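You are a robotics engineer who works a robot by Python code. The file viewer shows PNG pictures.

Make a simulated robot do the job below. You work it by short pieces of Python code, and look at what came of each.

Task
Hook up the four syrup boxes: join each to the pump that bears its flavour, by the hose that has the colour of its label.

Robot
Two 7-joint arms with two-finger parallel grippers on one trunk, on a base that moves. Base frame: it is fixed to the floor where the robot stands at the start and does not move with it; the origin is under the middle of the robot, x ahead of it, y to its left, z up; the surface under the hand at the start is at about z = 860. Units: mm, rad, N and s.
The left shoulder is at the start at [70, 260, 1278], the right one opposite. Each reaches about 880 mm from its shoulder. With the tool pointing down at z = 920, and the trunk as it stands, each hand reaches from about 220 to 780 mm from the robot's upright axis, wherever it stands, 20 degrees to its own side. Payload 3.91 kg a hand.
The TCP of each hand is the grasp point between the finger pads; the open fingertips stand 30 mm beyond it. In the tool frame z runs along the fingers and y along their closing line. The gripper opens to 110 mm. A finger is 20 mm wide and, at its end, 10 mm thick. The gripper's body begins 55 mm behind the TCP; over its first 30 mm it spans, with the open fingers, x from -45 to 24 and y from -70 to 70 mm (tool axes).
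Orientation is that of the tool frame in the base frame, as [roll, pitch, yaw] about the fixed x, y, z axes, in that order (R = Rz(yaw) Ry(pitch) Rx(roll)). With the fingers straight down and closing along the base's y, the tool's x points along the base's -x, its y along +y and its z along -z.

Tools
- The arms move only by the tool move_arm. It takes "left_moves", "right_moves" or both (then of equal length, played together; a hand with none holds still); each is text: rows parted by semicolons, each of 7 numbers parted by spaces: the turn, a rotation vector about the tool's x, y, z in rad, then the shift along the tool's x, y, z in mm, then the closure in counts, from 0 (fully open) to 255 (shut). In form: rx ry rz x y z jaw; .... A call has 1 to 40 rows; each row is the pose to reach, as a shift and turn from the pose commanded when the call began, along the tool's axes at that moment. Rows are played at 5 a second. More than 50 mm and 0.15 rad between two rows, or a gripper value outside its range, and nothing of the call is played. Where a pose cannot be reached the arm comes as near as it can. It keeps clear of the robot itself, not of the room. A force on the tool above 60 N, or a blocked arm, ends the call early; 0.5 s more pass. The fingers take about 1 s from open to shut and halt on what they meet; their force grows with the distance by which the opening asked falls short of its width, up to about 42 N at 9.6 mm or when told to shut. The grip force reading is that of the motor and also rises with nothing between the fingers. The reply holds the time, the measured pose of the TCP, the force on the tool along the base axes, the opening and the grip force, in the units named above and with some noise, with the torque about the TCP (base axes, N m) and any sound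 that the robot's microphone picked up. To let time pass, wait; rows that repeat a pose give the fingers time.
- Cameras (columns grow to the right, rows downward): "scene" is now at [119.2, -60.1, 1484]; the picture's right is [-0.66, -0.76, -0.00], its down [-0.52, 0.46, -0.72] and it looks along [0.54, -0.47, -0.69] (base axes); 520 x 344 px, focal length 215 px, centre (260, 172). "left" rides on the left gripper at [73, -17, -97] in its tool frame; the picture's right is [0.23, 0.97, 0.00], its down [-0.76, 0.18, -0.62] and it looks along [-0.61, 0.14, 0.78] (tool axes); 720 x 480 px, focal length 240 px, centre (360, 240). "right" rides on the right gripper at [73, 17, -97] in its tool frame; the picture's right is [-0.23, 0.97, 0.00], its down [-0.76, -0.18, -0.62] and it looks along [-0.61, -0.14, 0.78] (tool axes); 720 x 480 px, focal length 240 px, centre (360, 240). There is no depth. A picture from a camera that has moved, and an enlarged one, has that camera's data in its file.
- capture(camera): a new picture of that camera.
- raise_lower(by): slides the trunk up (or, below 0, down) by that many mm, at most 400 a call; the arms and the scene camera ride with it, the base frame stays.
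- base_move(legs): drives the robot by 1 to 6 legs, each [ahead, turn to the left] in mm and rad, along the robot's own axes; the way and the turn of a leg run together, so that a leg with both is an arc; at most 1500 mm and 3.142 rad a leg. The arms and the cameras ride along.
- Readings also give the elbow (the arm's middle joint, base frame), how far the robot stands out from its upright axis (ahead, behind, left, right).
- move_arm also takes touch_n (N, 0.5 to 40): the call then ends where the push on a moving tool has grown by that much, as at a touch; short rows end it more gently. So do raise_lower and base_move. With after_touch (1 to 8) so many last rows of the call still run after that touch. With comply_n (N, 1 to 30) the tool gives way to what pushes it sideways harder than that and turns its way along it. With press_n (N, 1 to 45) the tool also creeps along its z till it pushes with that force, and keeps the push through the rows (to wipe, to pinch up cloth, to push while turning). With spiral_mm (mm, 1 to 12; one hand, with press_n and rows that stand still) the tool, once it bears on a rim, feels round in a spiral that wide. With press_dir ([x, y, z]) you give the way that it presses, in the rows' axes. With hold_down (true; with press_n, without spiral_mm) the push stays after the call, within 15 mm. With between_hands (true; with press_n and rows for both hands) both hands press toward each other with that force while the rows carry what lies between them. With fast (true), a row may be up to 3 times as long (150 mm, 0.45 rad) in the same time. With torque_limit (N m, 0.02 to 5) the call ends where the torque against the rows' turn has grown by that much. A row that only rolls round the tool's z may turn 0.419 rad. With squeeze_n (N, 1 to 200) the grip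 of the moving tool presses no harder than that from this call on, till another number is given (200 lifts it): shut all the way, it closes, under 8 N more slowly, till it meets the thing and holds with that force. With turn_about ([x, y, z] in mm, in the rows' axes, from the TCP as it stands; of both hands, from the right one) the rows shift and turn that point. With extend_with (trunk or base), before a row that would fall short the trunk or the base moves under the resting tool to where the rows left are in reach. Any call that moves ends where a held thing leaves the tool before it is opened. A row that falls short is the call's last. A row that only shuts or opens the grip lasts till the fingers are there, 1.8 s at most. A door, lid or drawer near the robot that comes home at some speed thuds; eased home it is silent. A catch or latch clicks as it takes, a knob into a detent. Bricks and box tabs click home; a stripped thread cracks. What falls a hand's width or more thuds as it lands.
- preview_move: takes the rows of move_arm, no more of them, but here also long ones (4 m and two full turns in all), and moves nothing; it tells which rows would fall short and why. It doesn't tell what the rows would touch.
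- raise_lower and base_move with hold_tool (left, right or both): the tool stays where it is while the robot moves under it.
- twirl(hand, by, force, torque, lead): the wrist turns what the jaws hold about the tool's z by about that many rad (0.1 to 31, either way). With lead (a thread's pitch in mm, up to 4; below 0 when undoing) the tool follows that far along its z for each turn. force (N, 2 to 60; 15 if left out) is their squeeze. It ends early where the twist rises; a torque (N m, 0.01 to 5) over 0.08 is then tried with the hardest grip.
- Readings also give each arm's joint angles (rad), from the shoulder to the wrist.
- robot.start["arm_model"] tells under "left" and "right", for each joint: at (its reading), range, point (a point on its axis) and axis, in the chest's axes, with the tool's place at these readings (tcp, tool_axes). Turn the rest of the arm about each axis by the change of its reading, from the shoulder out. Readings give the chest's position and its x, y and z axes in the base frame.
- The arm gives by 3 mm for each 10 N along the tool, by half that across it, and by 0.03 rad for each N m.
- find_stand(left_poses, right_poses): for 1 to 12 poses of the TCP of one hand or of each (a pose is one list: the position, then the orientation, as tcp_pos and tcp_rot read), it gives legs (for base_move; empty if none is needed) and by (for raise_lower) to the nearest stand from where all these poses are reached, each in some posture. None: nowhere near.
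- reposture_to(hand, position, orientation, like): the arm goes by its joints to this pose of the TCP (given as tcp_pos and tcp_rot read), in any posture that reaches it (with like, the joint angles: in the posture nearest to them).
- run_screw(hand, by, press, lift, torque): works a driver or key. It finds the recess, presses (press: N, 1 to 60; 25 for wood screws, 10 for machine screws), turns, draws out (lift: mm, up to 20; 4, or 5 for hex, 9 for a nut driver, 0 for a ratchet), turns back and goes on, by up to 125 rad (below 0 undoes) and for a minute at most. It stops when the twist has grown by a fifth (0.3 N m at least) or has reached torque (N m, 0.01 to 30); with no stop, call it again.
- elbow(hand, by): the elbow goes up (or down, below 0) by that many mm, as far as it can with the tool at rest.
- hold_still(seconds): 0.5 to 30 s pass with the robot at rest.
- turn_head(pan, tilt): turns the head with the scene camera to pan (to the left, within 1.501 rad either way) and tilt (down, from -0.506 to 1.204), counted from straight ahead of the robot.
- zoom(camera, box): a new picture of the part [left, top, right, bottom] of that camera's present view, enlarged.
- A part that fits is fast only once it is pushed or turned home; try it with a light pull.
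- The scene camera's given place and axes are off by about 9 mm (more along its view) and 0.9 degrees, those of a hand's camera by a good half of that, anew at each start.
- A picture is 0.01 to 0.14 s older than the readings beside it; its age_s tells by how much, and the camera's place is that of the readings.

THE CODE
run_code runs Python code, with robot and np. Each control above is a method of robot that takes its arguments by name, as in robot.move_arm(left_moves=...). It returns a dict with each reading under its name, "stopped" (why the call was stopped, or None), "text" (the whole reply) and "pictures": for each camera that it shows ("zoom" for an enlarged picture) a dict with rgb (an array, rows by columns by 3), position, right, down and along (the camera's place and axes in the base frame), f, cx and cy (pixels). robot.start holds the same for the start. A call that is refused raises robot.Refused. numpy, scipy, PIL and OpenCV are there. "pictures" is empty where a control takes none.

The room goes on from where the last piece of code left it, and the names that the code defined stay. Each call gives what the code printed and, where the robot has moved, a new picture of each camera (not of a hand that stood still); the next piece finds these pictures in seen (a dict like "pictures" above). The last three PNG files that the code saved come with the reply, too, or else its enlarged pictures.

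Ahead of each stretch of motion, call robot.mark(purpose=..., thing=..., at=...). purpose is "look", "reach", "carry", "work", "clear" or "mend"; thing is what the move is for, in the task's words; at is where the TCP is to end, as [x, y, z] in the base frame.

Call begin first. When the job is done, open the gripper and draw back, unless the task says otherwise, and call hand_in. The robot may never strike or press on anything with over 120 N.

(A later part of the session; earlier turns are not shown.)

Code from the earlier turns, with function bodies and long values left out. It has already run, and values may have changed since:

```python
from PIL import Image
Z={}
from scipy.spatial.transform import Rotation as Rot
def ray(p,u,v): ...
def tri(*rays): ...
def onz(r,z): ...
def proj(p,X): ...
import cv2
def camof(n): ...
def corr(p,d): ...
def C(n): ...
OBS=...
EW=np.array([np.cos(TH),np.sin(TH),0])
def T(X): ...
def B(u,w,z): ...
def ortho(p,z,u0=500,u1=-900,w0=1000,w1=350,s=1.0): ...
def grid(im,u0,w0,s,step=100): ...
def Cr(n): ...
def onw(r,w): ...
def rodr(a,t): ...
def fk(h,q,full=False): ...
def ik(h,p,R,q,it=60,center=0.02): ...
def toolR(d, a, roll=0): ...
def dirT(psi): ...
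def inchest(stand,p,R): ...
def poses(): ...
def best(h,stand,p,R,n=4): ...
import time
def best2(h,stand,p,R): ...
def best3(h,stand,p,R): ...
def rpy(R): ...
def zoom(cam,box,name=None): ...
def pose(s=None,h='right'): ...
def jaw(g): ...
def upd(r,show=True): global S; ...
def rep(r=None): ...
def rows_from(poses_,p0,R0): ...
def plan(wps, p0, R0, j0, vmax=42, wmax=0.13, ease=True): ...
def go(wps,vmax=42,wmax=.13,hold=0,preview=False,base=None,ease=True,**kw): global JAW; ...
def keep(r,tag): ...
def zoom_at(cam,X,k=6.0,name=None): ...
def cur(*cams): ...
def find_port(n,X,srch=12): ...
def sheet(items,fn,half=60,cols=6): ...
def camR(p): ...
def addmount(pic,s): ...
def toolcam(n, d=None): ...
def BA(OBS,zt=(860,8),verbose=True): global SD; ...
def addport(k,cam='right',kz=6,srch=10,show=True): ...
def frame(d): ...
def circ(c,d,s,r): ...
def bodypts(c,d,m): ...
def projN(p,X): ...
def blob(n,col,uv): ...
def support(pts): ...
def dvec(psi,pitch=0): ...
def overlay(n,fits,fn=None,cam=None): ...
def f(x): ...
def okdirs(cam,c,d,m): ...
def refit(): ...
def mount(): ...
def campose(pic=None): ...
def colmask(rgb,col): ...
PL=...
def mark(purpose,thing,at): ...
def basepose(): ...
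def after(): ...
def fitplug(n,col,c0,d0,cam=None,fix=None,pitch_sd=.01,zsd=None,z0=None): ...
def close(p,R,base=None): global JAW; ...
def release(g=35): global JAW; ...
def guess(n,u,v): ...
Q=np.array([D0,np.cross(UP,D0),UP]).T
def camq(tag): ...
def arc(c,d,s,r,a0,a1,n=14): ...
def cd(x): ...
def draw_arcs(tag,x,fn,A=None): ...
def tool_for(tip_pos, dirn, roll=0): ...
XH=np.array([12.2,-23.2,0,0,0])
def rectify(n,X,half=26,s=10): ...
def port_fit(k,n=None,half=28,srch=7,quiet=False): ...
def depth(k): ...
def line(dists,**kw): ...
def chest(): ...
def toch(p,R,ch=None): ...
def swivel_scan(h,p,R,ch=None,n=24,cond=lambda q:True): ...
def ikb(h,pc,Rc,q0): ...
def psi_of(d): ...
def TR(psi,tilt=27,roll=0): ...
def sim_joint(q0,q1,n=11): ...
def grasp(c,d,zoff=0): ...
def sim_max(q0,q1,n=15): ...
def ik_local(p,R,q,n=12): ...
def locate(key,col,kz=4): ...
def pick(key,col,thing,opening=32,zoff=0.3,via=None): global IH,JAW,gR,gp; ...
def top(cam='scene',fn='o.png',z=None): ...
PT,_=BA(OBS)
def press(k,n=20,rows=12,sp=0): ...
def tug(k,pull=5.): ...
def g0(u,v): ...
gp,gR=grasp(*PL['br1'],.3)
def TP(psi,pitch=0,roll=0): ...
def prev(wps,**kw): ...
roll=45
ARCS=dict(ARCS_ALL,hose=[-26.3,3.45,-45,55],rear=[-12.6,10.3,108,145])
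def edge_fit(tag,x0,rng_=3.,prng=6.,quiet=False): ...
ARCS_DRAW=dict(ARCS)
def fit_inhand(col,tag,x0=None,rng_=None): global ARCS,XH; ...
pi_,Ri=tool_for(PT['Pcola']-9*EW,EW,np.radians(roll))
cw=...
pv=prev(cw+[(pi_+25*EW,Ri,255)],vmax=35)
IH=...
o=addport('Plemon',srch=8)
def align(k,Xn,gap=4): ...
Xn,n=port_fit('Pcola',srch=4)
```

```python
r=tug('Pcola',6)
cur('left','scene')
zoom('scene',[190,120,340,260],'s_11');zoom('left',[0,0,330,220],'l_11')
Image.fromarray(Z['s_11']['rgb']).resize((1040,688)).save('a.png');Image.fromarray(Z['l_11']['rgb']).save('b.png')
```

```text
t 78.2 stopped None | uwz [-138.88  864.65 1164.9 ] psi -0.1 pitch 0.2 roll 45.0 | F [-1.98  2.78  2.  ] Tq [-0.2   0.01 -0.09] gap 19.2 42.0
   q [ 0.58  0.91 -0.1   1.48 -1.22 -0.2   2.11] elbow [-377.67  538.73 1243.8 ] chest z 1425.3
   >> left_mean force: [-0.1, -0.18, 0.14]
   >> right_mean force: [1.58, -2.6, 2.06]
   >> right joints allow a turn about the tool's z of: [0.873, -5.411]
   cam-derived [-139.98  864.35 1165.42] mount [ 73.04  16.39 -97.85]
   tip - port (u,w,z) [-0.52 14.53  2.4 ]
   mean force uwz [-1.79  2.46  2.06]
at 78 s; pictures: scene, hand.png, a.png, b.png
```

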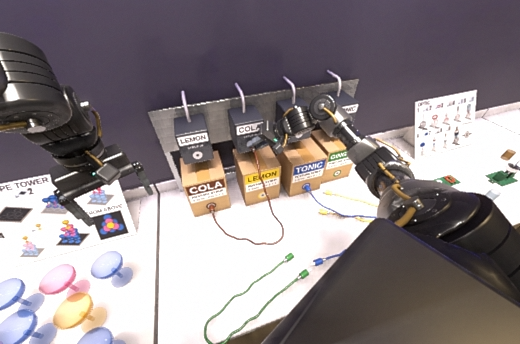

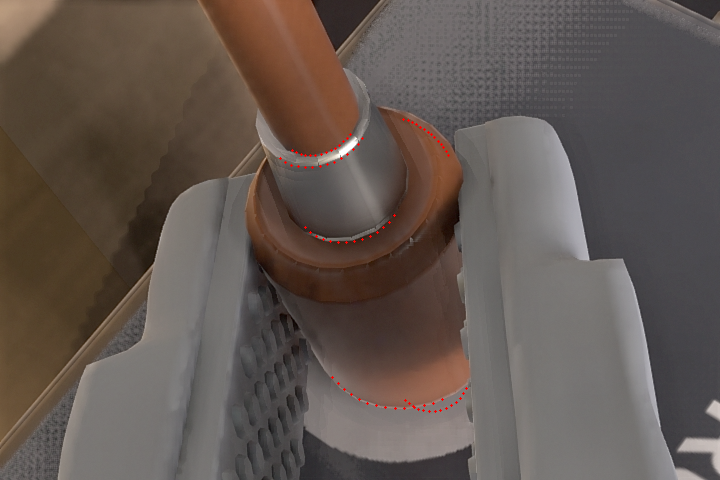

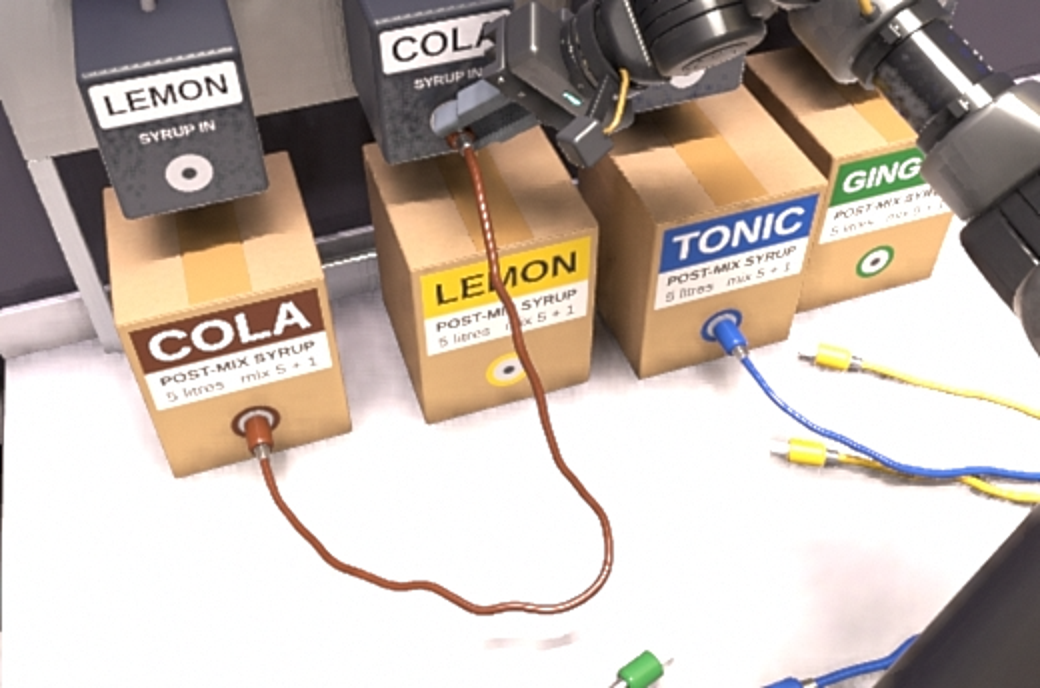

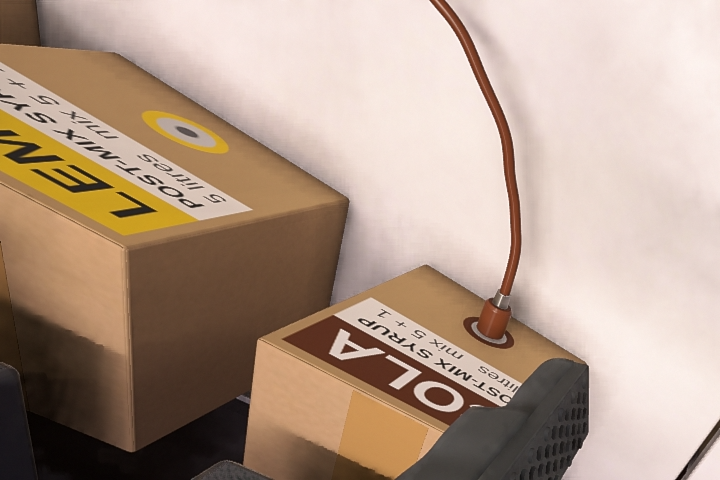

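```python
r=line([-1.2,-2.4,-2.4,-2.4]);depth('Pcola');print(T(r['right_mean force']))
zoom('right',[288,172,408,252],'h_64');draw_arcs('h_64',XH,'hand.png')
p0,R0=basepose()
if (campose()[0]+campose()[1]@(IH[0]+29.2*IH[1])-PT['Pcola'])@EW>13:
    up=p0-60*R0[:,2]-15*EW
    mark('clear','brown hose plug in the cola pump',up)
    release(38)
    r=go([(up,R0,jaw(38))],vmax=35,base=(p0,R0));after()
```

```text
t 79.1 stopped None | uwz [-139.41  864.43 1164.2 ] psi -0.2 pitch 0.3 roll 45.2 | F [-0.33  6.97  2.9 ] Tq [-0.21 -0.01 -0.11] gap 19.2 42.2
   q [ 0.57  0.91 -0.1   1.49 -1.22 -0.2   2.11] elbow [-377.92  537.1  1245.1 ] chest z 1424.2
   >> left_mean force: [0.1, -0.41, -0.18]
   >> right_mean force: [6.02, -2.86, 2.6]
   >> right joints allow a turn about the tool's z of: [0.873, -5.411]
   cam-derived [-139.54  863.75 1163.81] mount [ 73.88  16.68 -96.89]
   tip - port (u,w,z) [-0.13 13.96  0.84]
[-0.31  6.66  2.6 ]
t 81.2 stopped None | uwz [-139.52  864.16 1164.6 ] psi -0.2 pitch 0.5 roll 45.2 | F [ 0.31 -0.56  0.1 ] Tq [ 0.02 -0.01 -0.03] gap 38.2 0.0
   q [ 0.57  0.91 -0.1   1.48 -1.22 -0.2   2.11] elbow [-377.92  537.1  1245.1 ] chest z 1423.7
   >> left_mean force: [-0.12, 0.4, 0.28]
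   >> right_mean force: [0.21, -0.07, -0.66]
   >> right joints allow a turn about the tool's z of: [0.873, -5.411]
t 83.1 stopped None | uwz [-176.78  821.33 1201.9 ] psi 0.2 pitch -0.1 roll 45.4 | F [ 0.79 -0.44  0.6 ] Tq [ 0.02  0.   -0.02] gap 38.2 0.0
   q [ 0.42  1.08 -0.    1.69 -1.22 -0.07  2.29] elbow [-433.11  502.98 1273.9 ] chest z 1423.4
   >> right joints allow a turn about the tool's z of: [0.698, -5.411]
   cam-derived [-177.51  820.22 1201.28] mount [ 74.05  16.37 -97.34]
at 83 s; pictures: scene, right, hand.png
```

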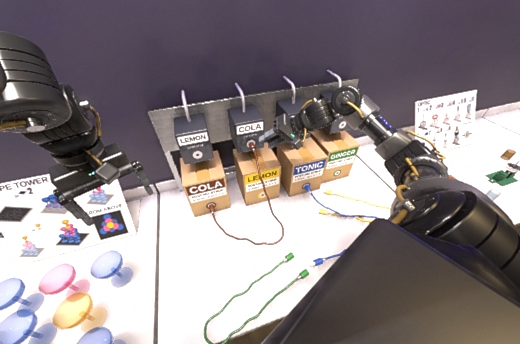

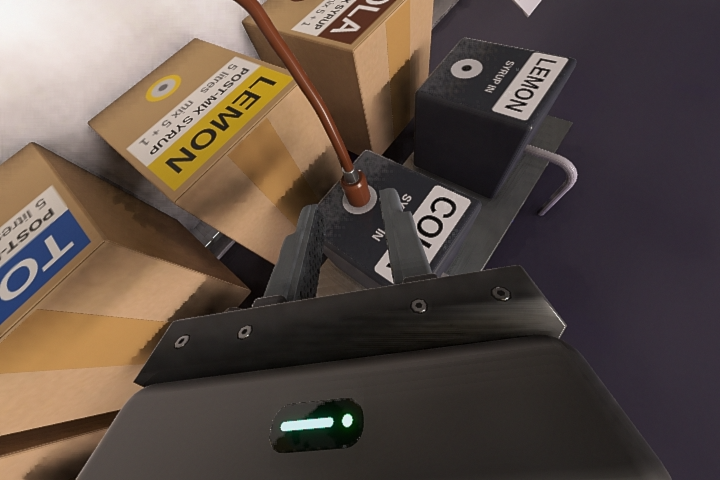

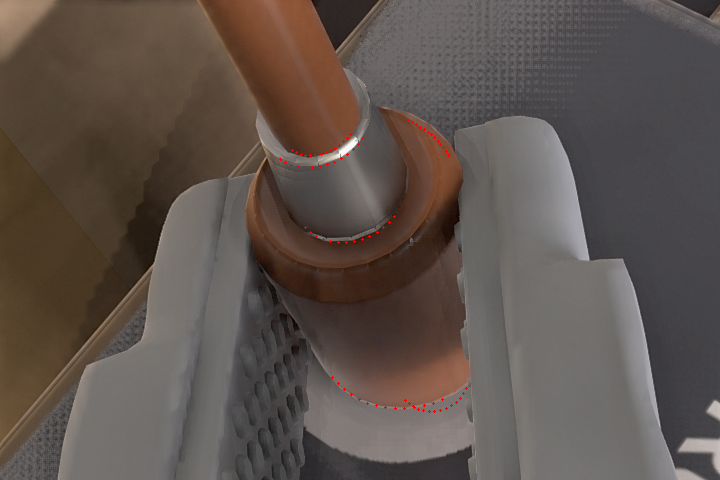

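```python
REST={'y':[(811,333),(840,337),(870,342),(900,350),(935,350),(970,366),(1000,372),(1040,373),(1080,385),(1110,388),(1140,383),(1157,365),(1160,335),(1150,315),(1115,305),(1080,298),(1040,305),(1000,308),(960,301),(920,300),(880,296),(842,293),(815,291)],
'b':[(804,487),(832,481),(860,474),(890,467),(930,455),(965,458),(1000,445),(1040,433),(1075,435),(1120,417),(1135,400),(1134,375),(1120,352),(1100,346),(1060,350),(1030,358),(1005,378),(970,395),(935,403),(900,420),(860,438),(823,451),(797,460)],
'r':[(624,360),(597,351),(570,342),(540,333),(500,316),(470,316),(420,301),(390,287),(350,270),(315,255),(306,228),(320,205),(350,194),(400,201),(435,220),(470,226),(510,240),(550,260),(590,272),(620,281),(647,290)],
'g':[(685,519),(657,523),(620,529),(560,540),(520,553),(485,565),(450,565),(410,569),(370,576),(345,563),(335,540),(342,512),(360,500),(400,499),(450,480),(490,484),(520,472),(560,467),(600,463),(645,452),(672,448)]}
from scipy.interpolate import CubicSpline
from scipy.spatial import cKDTree
NS=30
def restshape(k):
    P=np.array([(1000-y+1,500-x+5,0) for x,y in REST[k]],float)   # sim axes: x=w, y=u
    e0=P[0]+(P[0]-P[1])/np.linalg.norm(P[0]-P[1])*15;e1=P[-1]+(P[-1]-P[-2])/np.linalg.norm(P[-1]-P[-2])*15
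    M=P[1:-1];s=np.r_[0,np.cumsum(np.linalg.norm(np.diff(M,axis=0),axis=1))]
    X=np.vstack([e0,CubicSpline(s,M)(np.linspace(0,s[-1],NS-1)),e1])/1000;X[:,2]=.00375;X[[0,1,-2,-1],2]=.011;X[[2,-3],2]=.009;X[[3,-4],2]=.006
    return X
def qmul(a,b):
    return np.stack([a[:,0]*b[:,0]-a[:,1]*b[:,1]-a[:,2]*b[:,2]-a[:,3]*b[:,3],a[:,0]*b[:,1]+a[:,1]*b[:,0]+a[:,2]*b[:,3]-a[:,3]*b[:,2],a[:,0]*b[:,2]-a[:,1]*b[:,3]+a[:,2]*b[:,0]+a[:,3]*b[:,1],a[:,0]*b[:,3]+a[:,1]*b[:,2]-a[:,2]*b[:,1]+a[:,3]*b[:,0]],1)
def cr(a,b): return np.stack([a[:,1]*b[:,2]-a[:,2]*b[:,1],a[:,2]*b[:,0]-a[:,0]*b[:,2],a[:,0]*b[:,1]-a[:,1]*b[:,0]],1)
def qrot(q,v):
    t=2*cr(q[:,1:],v);return v+q[:,:1]*t+cr(q[:,1:],t)
CONJ=np.array([1,-1,-1,-1.])
class Sim:
    def __init__(s,keys,EI=1e-3,mu=.5,mp=.012,rho=.045):
        s.keys=keys;s.mu=mu;X=[restshape(k) for k in keys];s.x=np.vstack(X);n=NS+1
        s.a=np.concatenate([np.arange(NS)+i*n for i in range(len(keys))]);s.b=s.a+1
        s.ja=np.concatenate([np.arange(NS-1)+i*NS for i in range(len(keys))]);s.jb=s.ja+1
        s.e0=s.x[s.b]-s.x[s.a];l=np.linalg.norm(s.e0,axis=1);s.kb=EI/.025
        s.q=np.tile([1.,0,0,0],(len(s.a),1));s.w=np.zeros((len(s.a),3));s.v=np.zeros_like(s.x)
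        m=np.full(n,rho*.025);m[[0,-1]]=mp*.65;m[[1,-2]]+=mp*.35;s.m=np.tile(m,len(keys))[:,None]
        rad=np.full(n,.00375);rad[[0,1,-2,-1]]=.011;s.rad=np.tile(rad,len(keys));s.hid=np.repeat(np.arange(len(keys)),n);s.fix={};s.t=0
        s.I=4e-7;s.dt=8e-4;s.ks=300.
    def end(s,k,e):
        i=s.keys.index(k);n=NS+1
        return (i*n,i*n+1,i*NS) if e==1 else (i*n+NS,i*n+NS-1,i*NS+NS-1)
    def plug(s,k,e):
        f,b,g=s.end(k,e);d=s.x[f]-s.x[b];d/=np.linalg.norm(d);c=s.x[f]-.015*d
        return np.array([c[1]*1e3,c[0]*1e3,c[2]*1e3+858.3,np.degrees(np.arctan2(d[1],d[0])),np.degrees(np.arcsin(d[2]))])
    def move(s,k,e,wps,hold=True,speed=.25):
        # wps rows: u,w,z,psi,pitch,roll of the plug centre
        f,b,g=s.end(k,e);p=s.plug(k,e);W=np.array([list(p)+[getattr(s,'roll',{}).get((k,e),0)]]+[list(w) for w in wps],float)
        RR=lambda w:Rot.from_euler('ZYX',[w[3],-w[4],w[5]],degrees=True)
        L=np.maximum(np.linalg.norm(np.diff(W[:,:3],axis=0),axis=1)/1e3/speed,np.abs(np.diff(W[:,3:],axis=0)).max(1)/70)+.05;tt=np.r_[0,np.cumsum(L)]
        ts=np.arange(0,tt[-1]+.4,s.dt);Wi=np.array([np.interp(ts,tt,W[:,i]) for i in range(6)]).T
        Ri=Rot.from_euler('ZYX',np.c_[Wi[:,3],-Wi[:,4],Wi[:,5]],degrees=True);d=Ri.apply([1,0,0]);c=np.c_[Wi[:,1],Wi[:,0],Wi[:,2]-858.3]/1e3
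        qq=(Ri*RR(W[0]).inv()*Rot.from_quat(s.q[g][[1,2,3,0]])).as_quat()[:,[3,0,1,2]];ll=np.linalg.norm(s.e0[g])
        for i in range(len(ts)):
            s.fix[k,e]=(f,b,g,c[i]+.015*d[i],c[i]+(.015-ll)*d[i],qq[i]);s.step(i)
        s.roll=getattr(s,'roll',{});s.roll[k,e]=W[-1,5]
        if not hold: del s.fix[k,e];s.roll[k,e]=0;s.run(.8)
    def run(s,T_):
        for i in range(int(T_/s.dt)): s.step(i)
    def step(s,it):
        x=s.x;dt=s.dt;e=x[s.b]-x[s.a];n=s.ks*(e-qrot(s.q,s.e0))+.06*(s.v[s.b]-s.v[s.a]-cr(s.w,e))
        F=np.zeros_like(x);F[s.a]+=n;F[s.b]-=n;F[:,2]-=9.81*s.m[:,0];Tq=cr(e,n)
        dq=qmul(s.q[s.jb],s.q[s.ja]*CONJ);M=s.kb*2*dq[:,1:]*np.sign(dq[:,:1])+6e-5*(s.w[s.jb]-s.w[s.ja]);Tq[s.ja]+=M;Tq[s.jb]-=M
        if len(s.keys)>1 or True:
            if it%20==0:
                mid=(x[s.a]+x[s.b])/2;pr=cKDTree(mid).query_pairs(.05,output_type='ndarray');s.pr=pr[np.abs(pr[:,0]-pr[:,1])>4] if len(pr) else pr
                s.pr=np.vstack([s.pr.reshape(-1,2),pr[(np.abs(pr[:,0]-pr[:,1])<=4)&(s.hid[s.a[pr[:,0]]]!=s.hid[s.a[pr[:,1]]])]]).astype(int)
            if len(s.pr):
                i,j=s.pr.T;p1=x[s.a[i]];p2=x[s.a[j]];d1=e[i];d2=e[j];r=p1-p2;a=(d1*d1).sum(1);E=(d2*d2).sum(1);f=(d2*r).sum(1);c=(d1*r).sum(1);b=(d1*d2).sum(1)
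                u=np.clip((b*f-c*E)/(a*E-b*b+1e-14),0,1);t=np.clip((b*u+f)/E,0,1);u=np.clip((b*t-c)/a,0,1)
                dd=r+u[:,None]*d1-t[:,None]*d2;D=np.linalg.norm(dd,axis=1);sr=np.minimum(s.rad[s.a],s.rad[s.b]);pen=sr[i]+sr[j]-D;m=pen>0
                if m.any():
                    i,j,u,t,nn,pen=i[m],j[m],u[m,None],t[m,None],dd[m]/D[m,None],pen[m,None]
                    vr=(1-u)*s.v[s.a[i]]+u*s.v[s.b[i]]-(1-t)*s.v[s.a[j]]-t*s.v[s.b[j]];vn=(vr*nn).sum(1)[:,None];vt=vr-vn*nn;fn=np.maximum(150*pen-.1*vn,0)
                    fc=fn*nn-vt*np.minimum(s.mu*fn/(np.linalg.norm(vt,axis=1)[:,None]+1e-9),.3)
                    np.add.at(F,s.a[i],(1-u)*fc);np.add.at(F,s.b[i],u*fc);np.add.at(F,s.a[j],-(1-t)*fc);np.add.at(F,s.b[j],-t*fc)
        s.v+=dt*F/s.m;s.v*=1-4*dt;s.w+=dt*Tq/s.I;s.w*=1-4*dt
        g=(x[:,2]+dt*s.v[:,2]<s.rad)&(x[:,0]>.39);jn=np.where(g,(s.rad-x[:,2])/dt*.5-s.v[:,2],0).clip(0);s.v[:,2]+=jn
        vt=np.hypot(s.v[:,0],s.v[:,1]);s.v[:,:2]*=(1-np.minimum(1,s.mu*jn/(vt+1e-12)))[:,None]
        face=np.where(x[:,1]>-.04,.846,np.where(x[:,1]>-.25,.831,np.where(x[:,1]>-.43,.8165,.844)))-.012
        hit=(x[:,0]>face)&(x[:,2]<.197)&(s.v[:,0]>0);s.v[hit,0]=0
        x+=dt*s.v;s.q+=.5*dt*qmul(np.c_[np.zeros(len(s.w)),s.w],s.q);s.q/=np.linalg.norm(s.q,axis=1)[:,None]
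        for f,b,g,pf,pb,q in s.fix.values(): x[f]=pf;x[b]=pb;s.v[f]=s.v[b]=0;s.q[g]=q;s.w[g]=0
    def uwz(s,k):
        i=s.keys.index(k);X=s.x[i*(NS+1):(i+1)*(NS+1)];return np.c_[X[:,1]*1e3,X[:,0]*1e3,X[:,2]*1e3+858.3]
COL={'y':(230,190,0),'b':(0,70,220),'r':(140,60,30),'g':(0,140,40)}
def drawsim(s,lab='',sc=.5):
    im=np.full((int(560*sc),int(1150*sc),3),255,'u1');P=lambda u,w:(int((330-u)*sc),int((900-w)*sc))
    for u in range(-800,400,100): cv2.line(im,P(u,900),P(u,340),(225,225,225),1)
    for w in range(400,900,100): cv2.line(im,P(330,w),P(-820,w),(225,225,225),1)
    cv2.line(im,P(330,390),P(-820,390),(0,0,0),1)
    for k in('Bcola','Blemon','Btonic','Bginger'): u,w,_=T(PT[k]);cv2.rectangle(im,P(u+79,w),P(u-79,900),(210,170,110),-1)
    segs=[]
    for k in s.keys:
        X=s.uwz(k);segs+=[((X[i,2]+X[i+1,2])/2,k,X[i],X[i+1],i in(0,NS-1)) for i in range(NS)]
    for z,k,a,b,pl in sorted(segs,key=lambda t:t[0]):
        col=tuple(int(c+(255-c)*min(.6,(z-860)/400)) for c in COL[k]);cv2.line(im,P(*a[:2]),P(*b[:2]),col,int((18 if pl else 7)*sc),cv2.LINE_AA)
    cv2.putText(im,lab,(4,im.shape[0]-6),0,.45,(0,0,0),1);return im
def brown_run(**kw):
    s=Sim(['r'],**kw);s.run(.2);o=[]
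    s.move('r',2,[(-142,714,896,-99,0,5),(-139,727,933,-65,0,6),(-94,747,963,-20,0,0),(-39,758,954,0,0,0)]);o.append((s.plug('r',1),s.uwz('r')[15]))
    s.move('r',2,[(46,796,914,0,0,0),(76,831,908,0,0,0)]);o.append((s.plug('r',1),s.uwz('r')[15]))
    s.move('r',1,[(-150,646,914,-55,0,0),(-135,716,1033,-25,15,22),(-125,793,1140,-5,8,45),(-124,876,1148,0,0,45)]);s.run(.6)
    return s,o
t=time.time();s,o=brown_run();print(time.time()-t,o,s.uwz('r')[::3])
```

```text
5.249445199966431 [(array([-119.  ,  641.  ,  869.3 , -108.43,    0.  ]), array([188.67, 778.83, 862.05])), (array([-53.53, 659.48, 869.3 , -86.96,   0.  ]), array([288.64, 585.74, 862.05]))] [[-124.    891.   1148.  ]
 [-122.44  808.25 1119.49]
 [-125.35  769.36 1058.68]
 [-139.04  745.1   990.46]
 [-159.62  720.3   925.11]
 [-175.17  683.43  871.15]
 [-111.31  655.25  862.05]
 [ -43.33  674.59  871.08]
 [  21.84  701.57  877.69]
 [  61.59  758.41  896.15]
 [  76.    846.    908.  ]]
at 83 s; pictures: none, as the robot has not moved
```

```python
im=cv2.resize(Z['s_11']['rgb'],(1040,688));cols=[(255,0,0),(0,160,0),(0,0,255),(255,0,255),(0,200,200),(0,0,0)]
print('real: br1 (-170,640,-65) bend (165,530); then br1 (-150,639,-63) bend (160,482)')
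for (EI,mu,mp),col in zip([(2e-3,.15,.012),(2e-3,.3,.012),(3.5e-3,.3,.012),(3.5e-3,.3,.025),(1.5e-3,.1,.02)],cols):
    s,o=brown_run(EI=EI,mu=mu,mp=mp);print(EI,mu,mp,col,[(a[[0,1,3]].round(),b[:2].round()) for a,b in o])
    P=projN(C('s_11'),np.array([B(*x) for x in s.uwz('r')]))*2;cv2.polylines(im,[P.astype('i4')],False,col,1,cv2.LINE_AA)
Image.fromarray(im).save('a.png')
```

```text
real: br1 (-170,640,-65) bend (165,530); then br1 (-150,639,-63) bend (160,482)
0.002 0.15 0.012 (255, 0, 0) [(array([-181.,  661.,  -45.]), array([ 87., 446.])), (array([-190.,  672.,  -60.]), array([107., 481.]))]
0.002 0.3 0.012 (0, 160, 0) [(array([-135.,  645.,  -58.]), array([172., 510.])), (array([-137.,  646.,  -59.]), array([175., 494.]))]
0.0035 0.3 0.012 (0, 0, 255) [(array([-176.,  656.,  -46.]), array([ 94., 447.])), (array([-184.,  664.,  -60.]), array([117., 481.]))]
0.0035 0.3 0.025 (255, 0, 255) [(array([-159.,  647.,  -49.]), array([124., 463.])), (array([-162.,  650.,  -63.]), array([149., 487.]))]
0.0015 0.1 0.02 (0, 200, 200) [(array([-174.,  653.,  -48.]), array([105., 457.])), (array([-183.,  663.,  -64.]), array([122., 484.]))]
at 83 s; pictures: a.png
```

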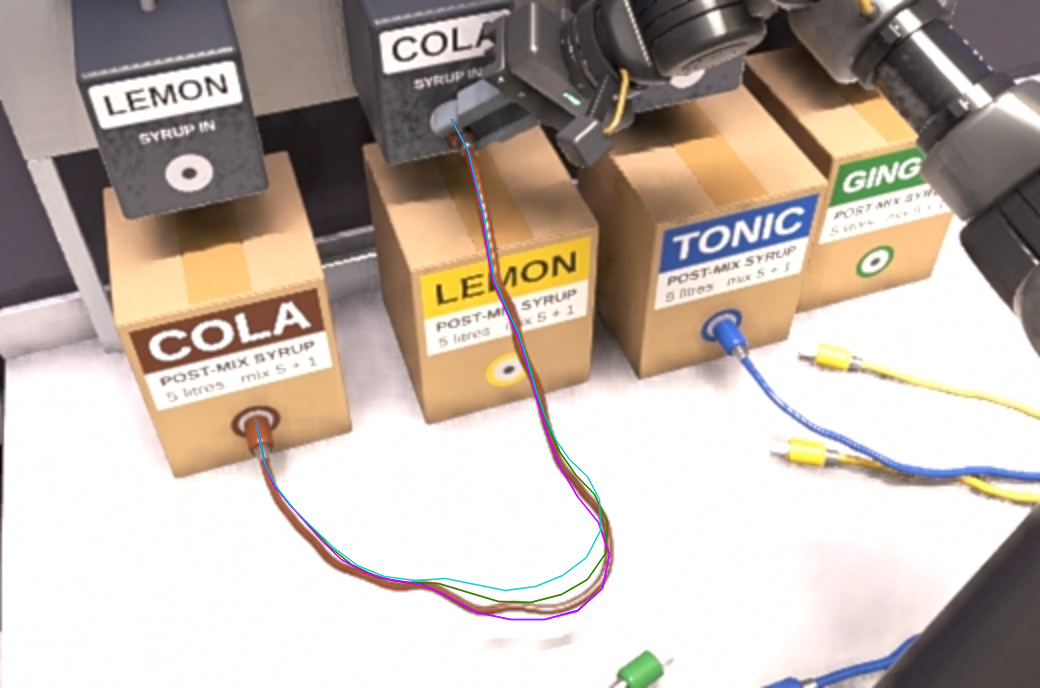

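```python
import copy
def history(**kw):
    s=Sim(['y','b','r','g'],**kw);n=NS+1
    for k,(u,w) in(('b',(-501,623)),('y',(-628,616))):
        i=s.keys.index(k);X=s.uwz(k);d=np.hypot(X[:,0]-u,X[:,1]-w);s.x[i*n:(i+1)*n,2]+=.010*np.exp(-(d/45)**2)
    s.run(.4);ims=[drawsim(s,'start')]
    s.move('y',2,[(-323,711,923,84,0,0),(-438,729,933,76,0,0),(-490,742,894,76,0,0),(-490,742,870,76,0,0)],hold=False)
    print('aside',[s.plug(*a)[[0,1,3]].round() for a in(('y',1),('y',2),('b',1),('b',2))],'real y1 -375,682,71 y2 -452,776,60 b1 -309,522,92 b2 -319,562,96');ims.append(drawsim(s,'aside'))
    s.move('b',2,[(-333,586,922,88,0,0),(-376,689,937,45,0,0),(-369,747,913,12,0,0),(-351,801,908,0,0,0)])
    print('b2 in',[s.plug(*a)[[0,1,3]].round() for a in(('y',1),('y',2),('b',1))],'real y1 -372,690,70 y2 -454,779,52 b1 -247,505,90');ims.append(drawsim(s,'b2 in'))
    s.move('r',2,[(-142,714,896,-99,0,5),(-139,727,933,-65,0,6),(-94,747,963,-20,0,0),(-39,758,954,0,0,0),(46,796,914,0,0,0),(76,831,908,0,0,0)])
    s.move('r',1,[(-150,646,914,-55,0,0),(-135,716,1033,-25,15,22),(-125,793,1140,-5,8,45),(-124,876,1148,0,0,45)]);ims.append(drawsim(s,'cola done'))
    print([s.plug(*a)[[0,1,3]].round() for a in(('g',1),('g',2))],'real g1 -180,484,-77 g2 -157,555,-75')
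    return s,ims
def savegrid(ims,fn,cols=2):
    ims=list(ims)
    while len(ims)%cols: ims.append(np.full_like(ims[0],255))
    Image.fromarray(np.vstack([np.hstack(ims[i:i+cols]) for i in range(0,len(ims),cols)])).save(fn)
t=time.time();SIM0,ims=history(EI=2.6e-3,mu=.3,mp=.016);print(time.time()-t);savegrid(ims,'a.png')
```

```text
aside [array([-402.,  674.,   67.]), array([-481.,  760.,   54.]), array([-299.,  514.,  102.]), array([-292.,  540.,  107.])] real y1 -375,682,71 y2 -452,776,60 b1 -309,522,92 b2 -319,562,96
b2 in [array([-410.,  672.,   63.]), array([-481.,  760.,   54.]), array([-279.,  521.,   96.])] real y1 -372,690,70 y2 -454,779,52 b1 -247,505,90
[array([-181.,  483.,  -79.]), array([-166.,  552.,  -73.])] real g1 -180,484,-77 g2 -157,555,-75
12.673695087432861
at 83 s; pictures: a.png
```

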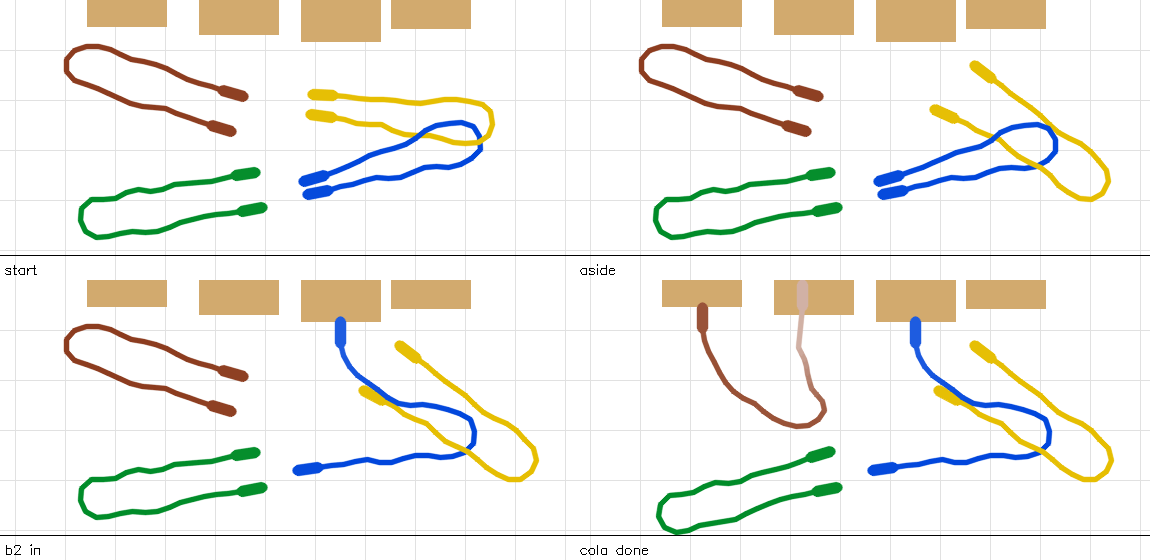

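```python
s=copy.deepcopy(SIM0)
s.move('b',1,[(-245,505,869.5,90,0,0)]);s.move('y',1,[(-372,690,869.5,70,0,0)]);s.move('y',2,[(-454,779,869.5,52,0,0)]);s.run(.3)
for k in(('b',1),('y',1),('y',2)): del s.fix[k]
s.run(.5);SIM1=s;ims=[drawsim(s,'now')];print([s.plug(*a)[[0,1,3]].round() for a in(('y',1),('y',2),('b',1))])
def info(s): return ' '.join('%s%d %s'%(k,e,s.plug(k,e)[[0,1,3]].round().astype(int).tolist()) for k,e in(('y',1),('y',2),('b',1),('g',2)) if (k,e) not in s.fix)
TR_={}
for nm,e,w in[('y2 low',2,[(-440,765,960,52,0,0),(-330,750,975,45,0,10),(-210,750,935,15,0,35),(-148,816,908,0,0,40)]),
 ('y2 high',2,[(-440,740,1050,45,10,0),(-330,720,1100,20,10,15),(-220,740,980,0,0,40),(-148,816,908,0,0,40)]),
 ('y2 turn early',2,[(-440,750,980,15,0,0),(-330,740,1000,-20,0,20),(-210,750,935,-20,0,40),(-148,816,908,0,0,40)]),
 ('y2 pump',2,[(-440,740,1000,52,0,0),(-300,700,1200,50,15,0),(-100,720,1260,30,15,0),(76,780,1170,0,0,20),(76,877,1148,0,0,20)]),
 ('y1 box',1,[(-365,680,900,60,0,0),(-270,700,920,25,0,20),(-180,750,915,0,0,40),(-148,816,908,0,0,40)])]:
    s=copy.deepcopy(SIM1);s.move('y',e,w);s.run(.3);TR_[nm]=s;ims.append(drawsim(s,nm+' '+info(s)))
savegrid(ims,'a.png')
```

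```text
[array([-374.,  693.,   59.]), array([-454.,  779.,   48.]), array([-245.,  505.,   96.])]
at 83 s; pictures: a.png
```

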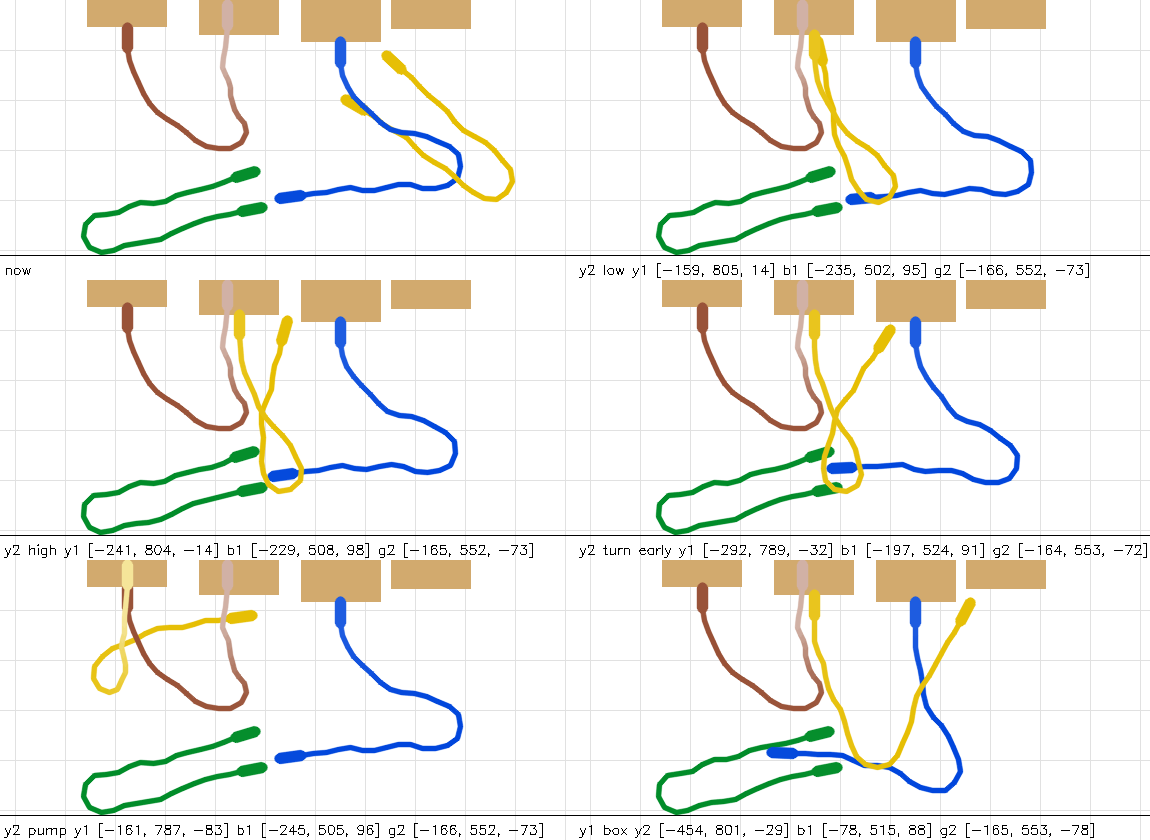

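```python
def topump(s,k,e,roll=20):
    p=s.plug(k,e)
    s.move(k,e,[(p[0],p[1]-25,930,p[3],0,0),(p[0]+20,680,1150,0,10,0),(-120,660,1260,10,15,0),(60,740,1200,0,5,roll),(76,877,1148,0,0,roll)]);s.run(.4)
ims=[]
for nm,e,w in[('A y1 box high',1,[(-360,670,930,60,0,0),(-320,680,1080,40,15,0),(-230,720,1010,10,5,30),(-170,770,915,0,0,40),(-148,816,908,0,0,40)]),
 ('A y1 box late turn',1,[(-340,680,910,70,0,0),(-220,720,930,60,0,0),(-170,770,915,10,0,35),(-148,816,908,0,0,40)]),
 ('C y2 late turn',2,[(-440,765,950,60,0,0),(-330,750,960,80,0,0),(-190,750,930,75,0,10),(-160,770,915,10,0,35),(-148,816,908,0,0,40)])]:
    s=copy.deepcopy(SIM1);s.move('y',e,w);s.run(.3);TR_[nm]=s;ims.append(drawsim(s,nm+' '+info(s)))
    s=copy.deepcopy(s);topump(s,'y',3-e);TR_[nm+'2']=s;ims.append(drawsim(s,info(s)))
s=copy.deepcopy(TR_['y2 high']);ims.append(drawsim(s,'E'));topump(s,'y',1);TR_['E2']=s;ims.append(drawsim(s,info(s)))
savegrid(ims,'a.png')
```

```text
at 83 s; pictures: a.png
```

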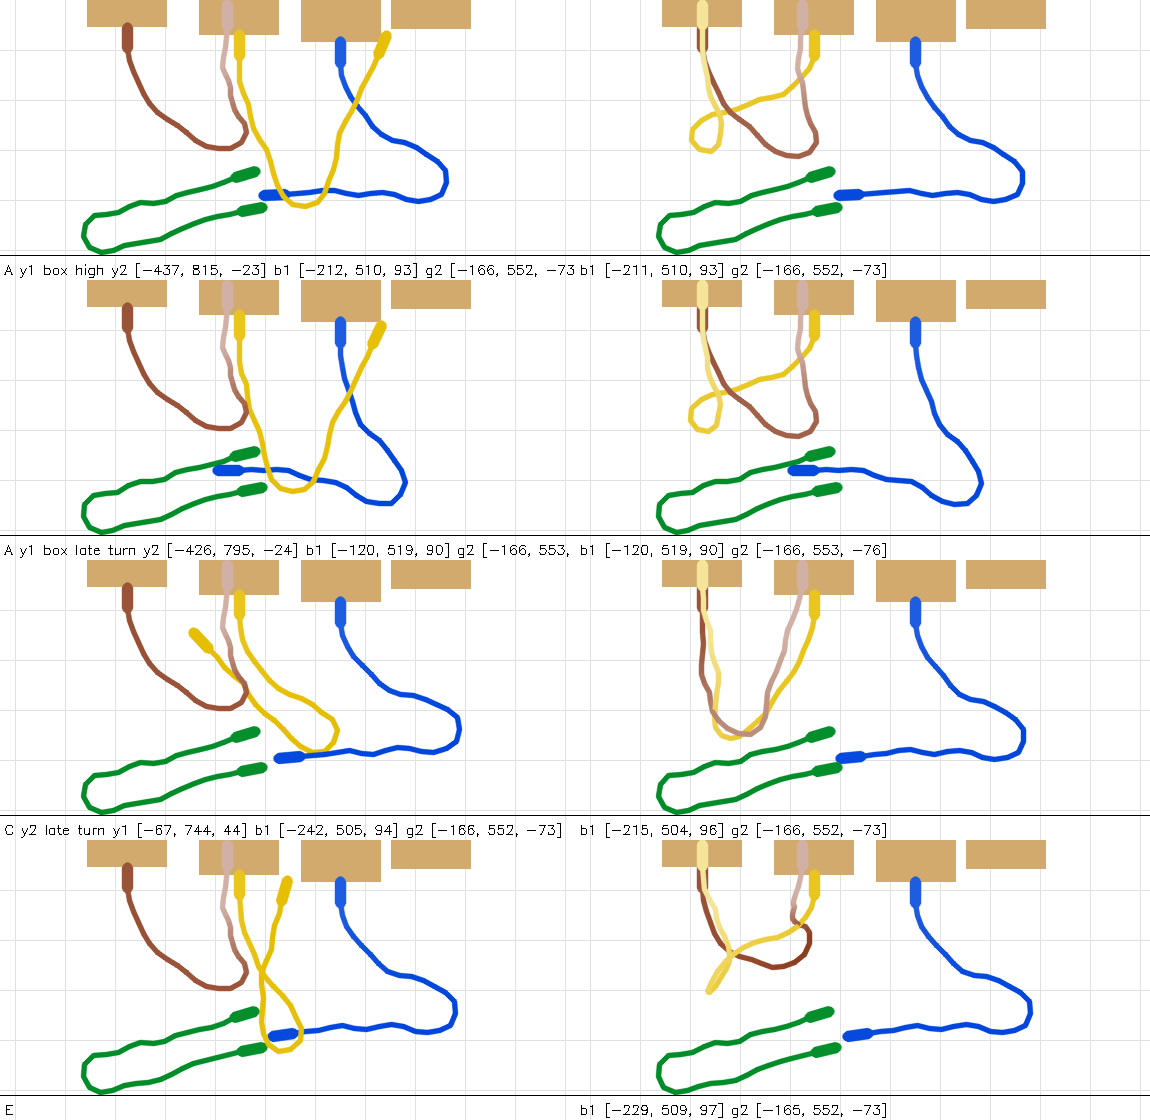

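```python
PATHS={'p1':[(-440,740,1050,45,10,0),(-330,720,1100,20,10,15),(-220,740,980,0,0,40),(-160,780,912,0,0,40),(-148,816,908,0,0,40)],
'p2':[(-445,750,1000,50,5,0),(-350,730,1060,25,10,10),(-235,745,985,0,0,35),(-160,780,912,0,0,40),(-148,816,908,0,0,40)],
'p3':[(-445,750,980,45,0,0),(-350,745,1020,15,0,10),(-235,750,960,-5,0,35),(-160,780,912,0,0,40),(-148,816,908,0,0,40)]}
ims=[]
for nm,w in PATHS.items():
    for mu,k in((.2,1),(.3,1),(.45,1)):
        s=copy.deepcopy(SIM1);s.mu=mu;s.move('y',2,w,speed=.18);TR_[nm,mu]=s;ims.append(drawsim(s,'%s %.2f '%(nm,mu)+info(s)[:42],.4))
savegrid(ims,'a.png',3)
```

```text
at 83 s; pictures: a.png
```

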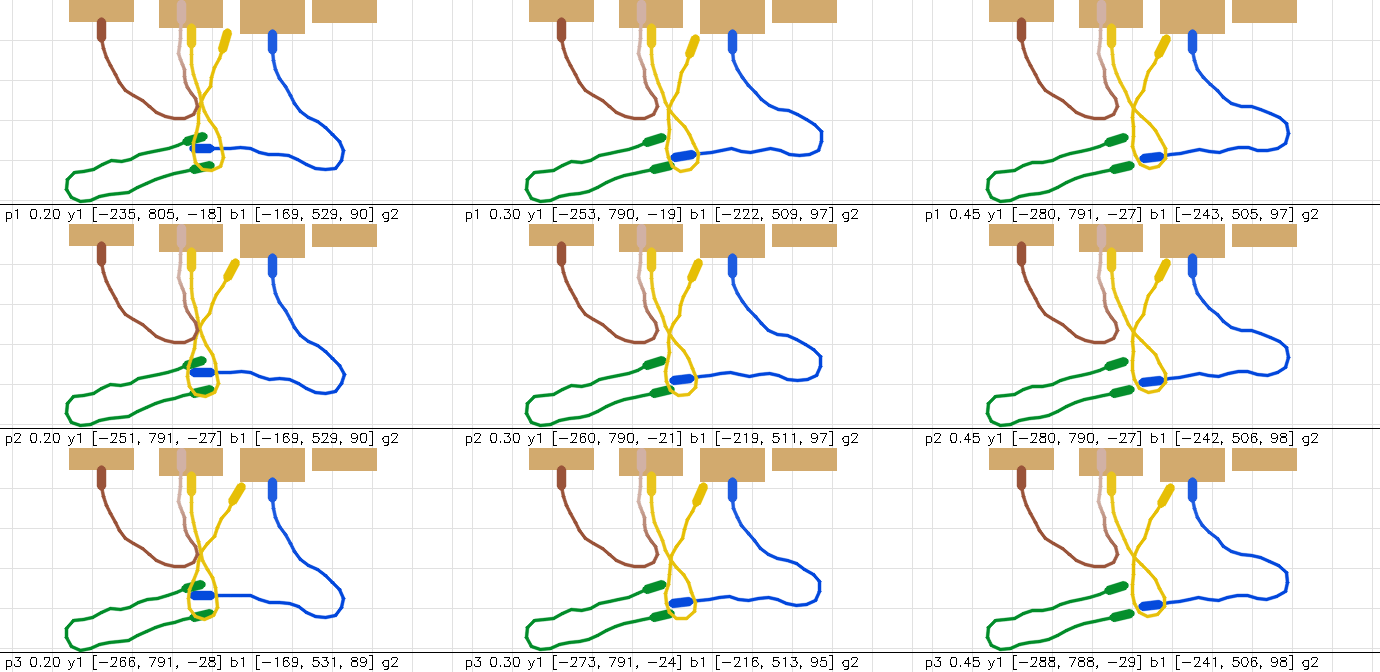

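```python
gp,gR=grasp(*PL['y2'],.3);hov=gp+[0,0,55]-18*PL['y2'][1]
wps=[(B(-260,755,1170),TP(10,0,32),jaw(37)),(B(-430,735,1030),TP(42,0,6),jaw(36)),(hov,gR,jaw(35))]
pv=prev(wps+[(gp,gR,jaw(35))]);print(pv)
if 'every row' in pv[1]:
    mark('reach','yellow hose plug',gp)
    r=go(wps,base=basepose());after();locate('y2','y')
```

```text
(13, 'every row is in reach')
t 86.1 stopped None | uwz [-478.33  758.76  950.1 ] psi 52.3 pitch -0.1 roll -0.3 | F [-0.24  0.97  0.  ] Tq [-0.02 -0.    0.01] gap 35.0 0.0
   q [ 0.52  1.16 -0.72  0.53 -1.05  0.41  0.27] elbow [-431.45  508.47 1288.4 ] chest z 1424.1
   >> right joints allow a turn about the tool's z of: [2.967, -4.538]
   cam-derived [-477.12  759.61  948.74] mount [ 72.6   17.25 -94.76]
  fit z59 [-452.01  778.47  868.3 ] [52.11 -0.08] rms 0.45
   y2 [-452.78  777.67  869.3 ] 52.10653305298685
at 86 s; pictures: scene, right, c.png
```

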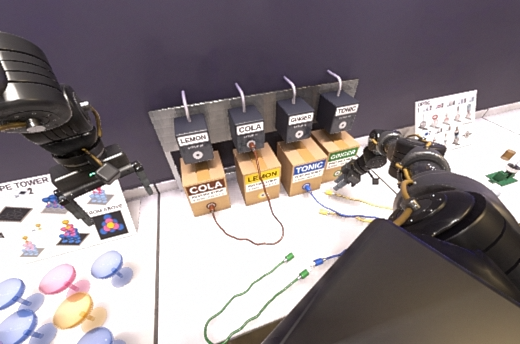

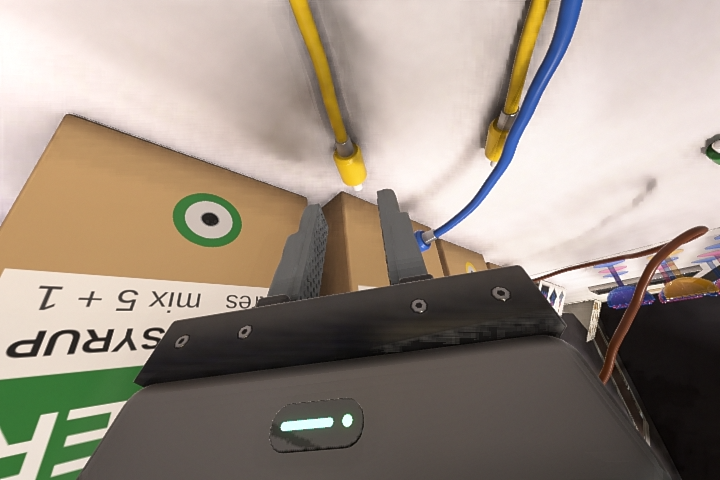

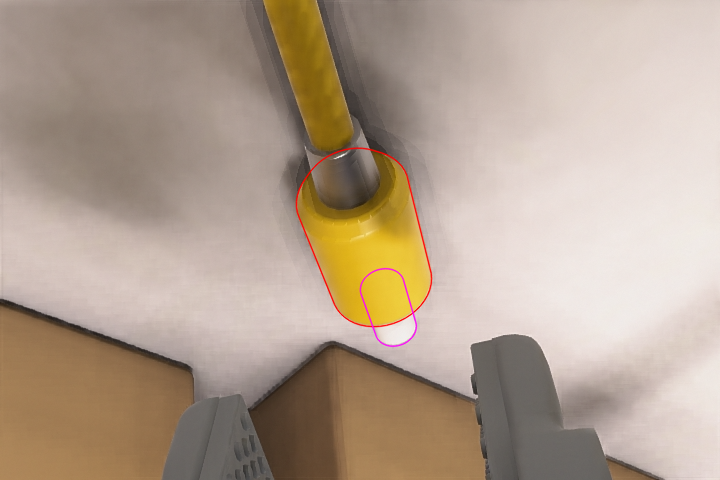

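```python
o=addport('Bginger',srch=6);OBS['Bginger'].append(o)
pick('y2','y','yellow hose plug',33)
def hand_dist(p,R,pts,gap=22):
    L=(pts-p)@R   # in the tool frame
    def box(lo,hi): return np.linalg.norm(np.maximum(np.maximum(np.array(lo)-L,L-np.array(hi)),0),axis=1)
    def cyl(r,z0,z1): return np.hypot(np.maximum(np.hypot(L[:,0],L[:,1])-r,0),np.maximum(np.maximum(z0-L[:,2],L[:,2]-z1),0))
    D={'fing':box([-12,-gap/2-15,-55],[12,gap/2+15,30]),'hous':box([-26,-62,-100],[26,62,-55]),'motor':box([-45,-25,-100],[0,25,-55]),'wrist':cyl(48,-240,-100),'cam':box([40,-3,-125],[95,37,-80])}
    k=min(D,key=lambda k:D[k].min());return k,round(float(D[k].min()))
def dense(X): t=np.arange(len(X));return np.array([B(*x) for x in np.array([np.interp(np.arange(0,len(X)-1,.2),t,X[:,i]) for i in range(3)]).T])
BR=dense(SIM1.uwz('r'))
def plugpose(u,w,z,psi,pitch,roll):
    R=TP(psi,pitch,roll);return B(u,w,z)-R@IH[0],R,255
roll=40;pi_,Ri=tool_for(PT['Blemon']-9*EW,EW,np.radians(roll))
PW=[(-452,768,915,53,0,0),(-440,745,1000,55,5,0),(-330,730,1060,38,10,10),(-228,748,985,8,0,35),(-165,778,915,0,0,40)]
cw=[plugpose(*w) for w in PW]+[(pi_,Ri,255)]
ps=plan(cw+[(pi_+25*EW,Ri,255)],*pose(),255,35);print([hand_dist(p,R,BR) for p,R,j in ps]);print(prev(cw+[(pi_+25*EW,Ri,255)],vmax=35))
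ims=[]
for mu in(.22,.35):
    s=copy.deepcopy(SIM1);s.mu=mu;s.move('y',2,PW+[(-148,816,908,0,0,40)],speed=.18);ims.append(drawsim(s,info(s)))
savegrid(ims,'a.png')
```

```text
Bginger right pred [359.74 240.25] found 363.1 239.5 area 87
t 88.4 stopped None | uwz [-463.21  771.29  892.9 ] psi 51.7 pitch 0.0 roll 0.3 | F [ 0.5 -0.1  0.3] Tq [-0.03 -0.01  0.  ] gap 19.0 42.2
   q [ 0.69  0.98 -1.38  0.28 -0.66  0.8   0.6 ] elbow [-379.65  539.45 1246.  ] chest z 1424.2
   >> right joints allow a turn about the tool's z of: [2.443, -4.887]
   cam-derived [-463.09  769.79  892.99] mount [ 73.78  18.31 -97.27]
   target [-462.01  770.49  891.8 ]
  in hand: fwd 12.3 up -22.0 pitch 0.0 | tip [ 41.5   0.  -22. ] score 2.44
[('hous', 276), ('hous', 280), ('fing', 279), ('fing', 275), ('fing', 264), ('fing', 239), ('fing', 208), ('fing', 176), ('fing', 153), ('fing', 133), ('fing', 115), ('fing', 96), ('fing', 80), ('fing', 72), ('hous', 50), ('hous', 28), ('cam', 10), ('cam', 13)]
(18, 'every row is in reach')
at 88 s; pictures: scene, right, hand.png, a.png
```

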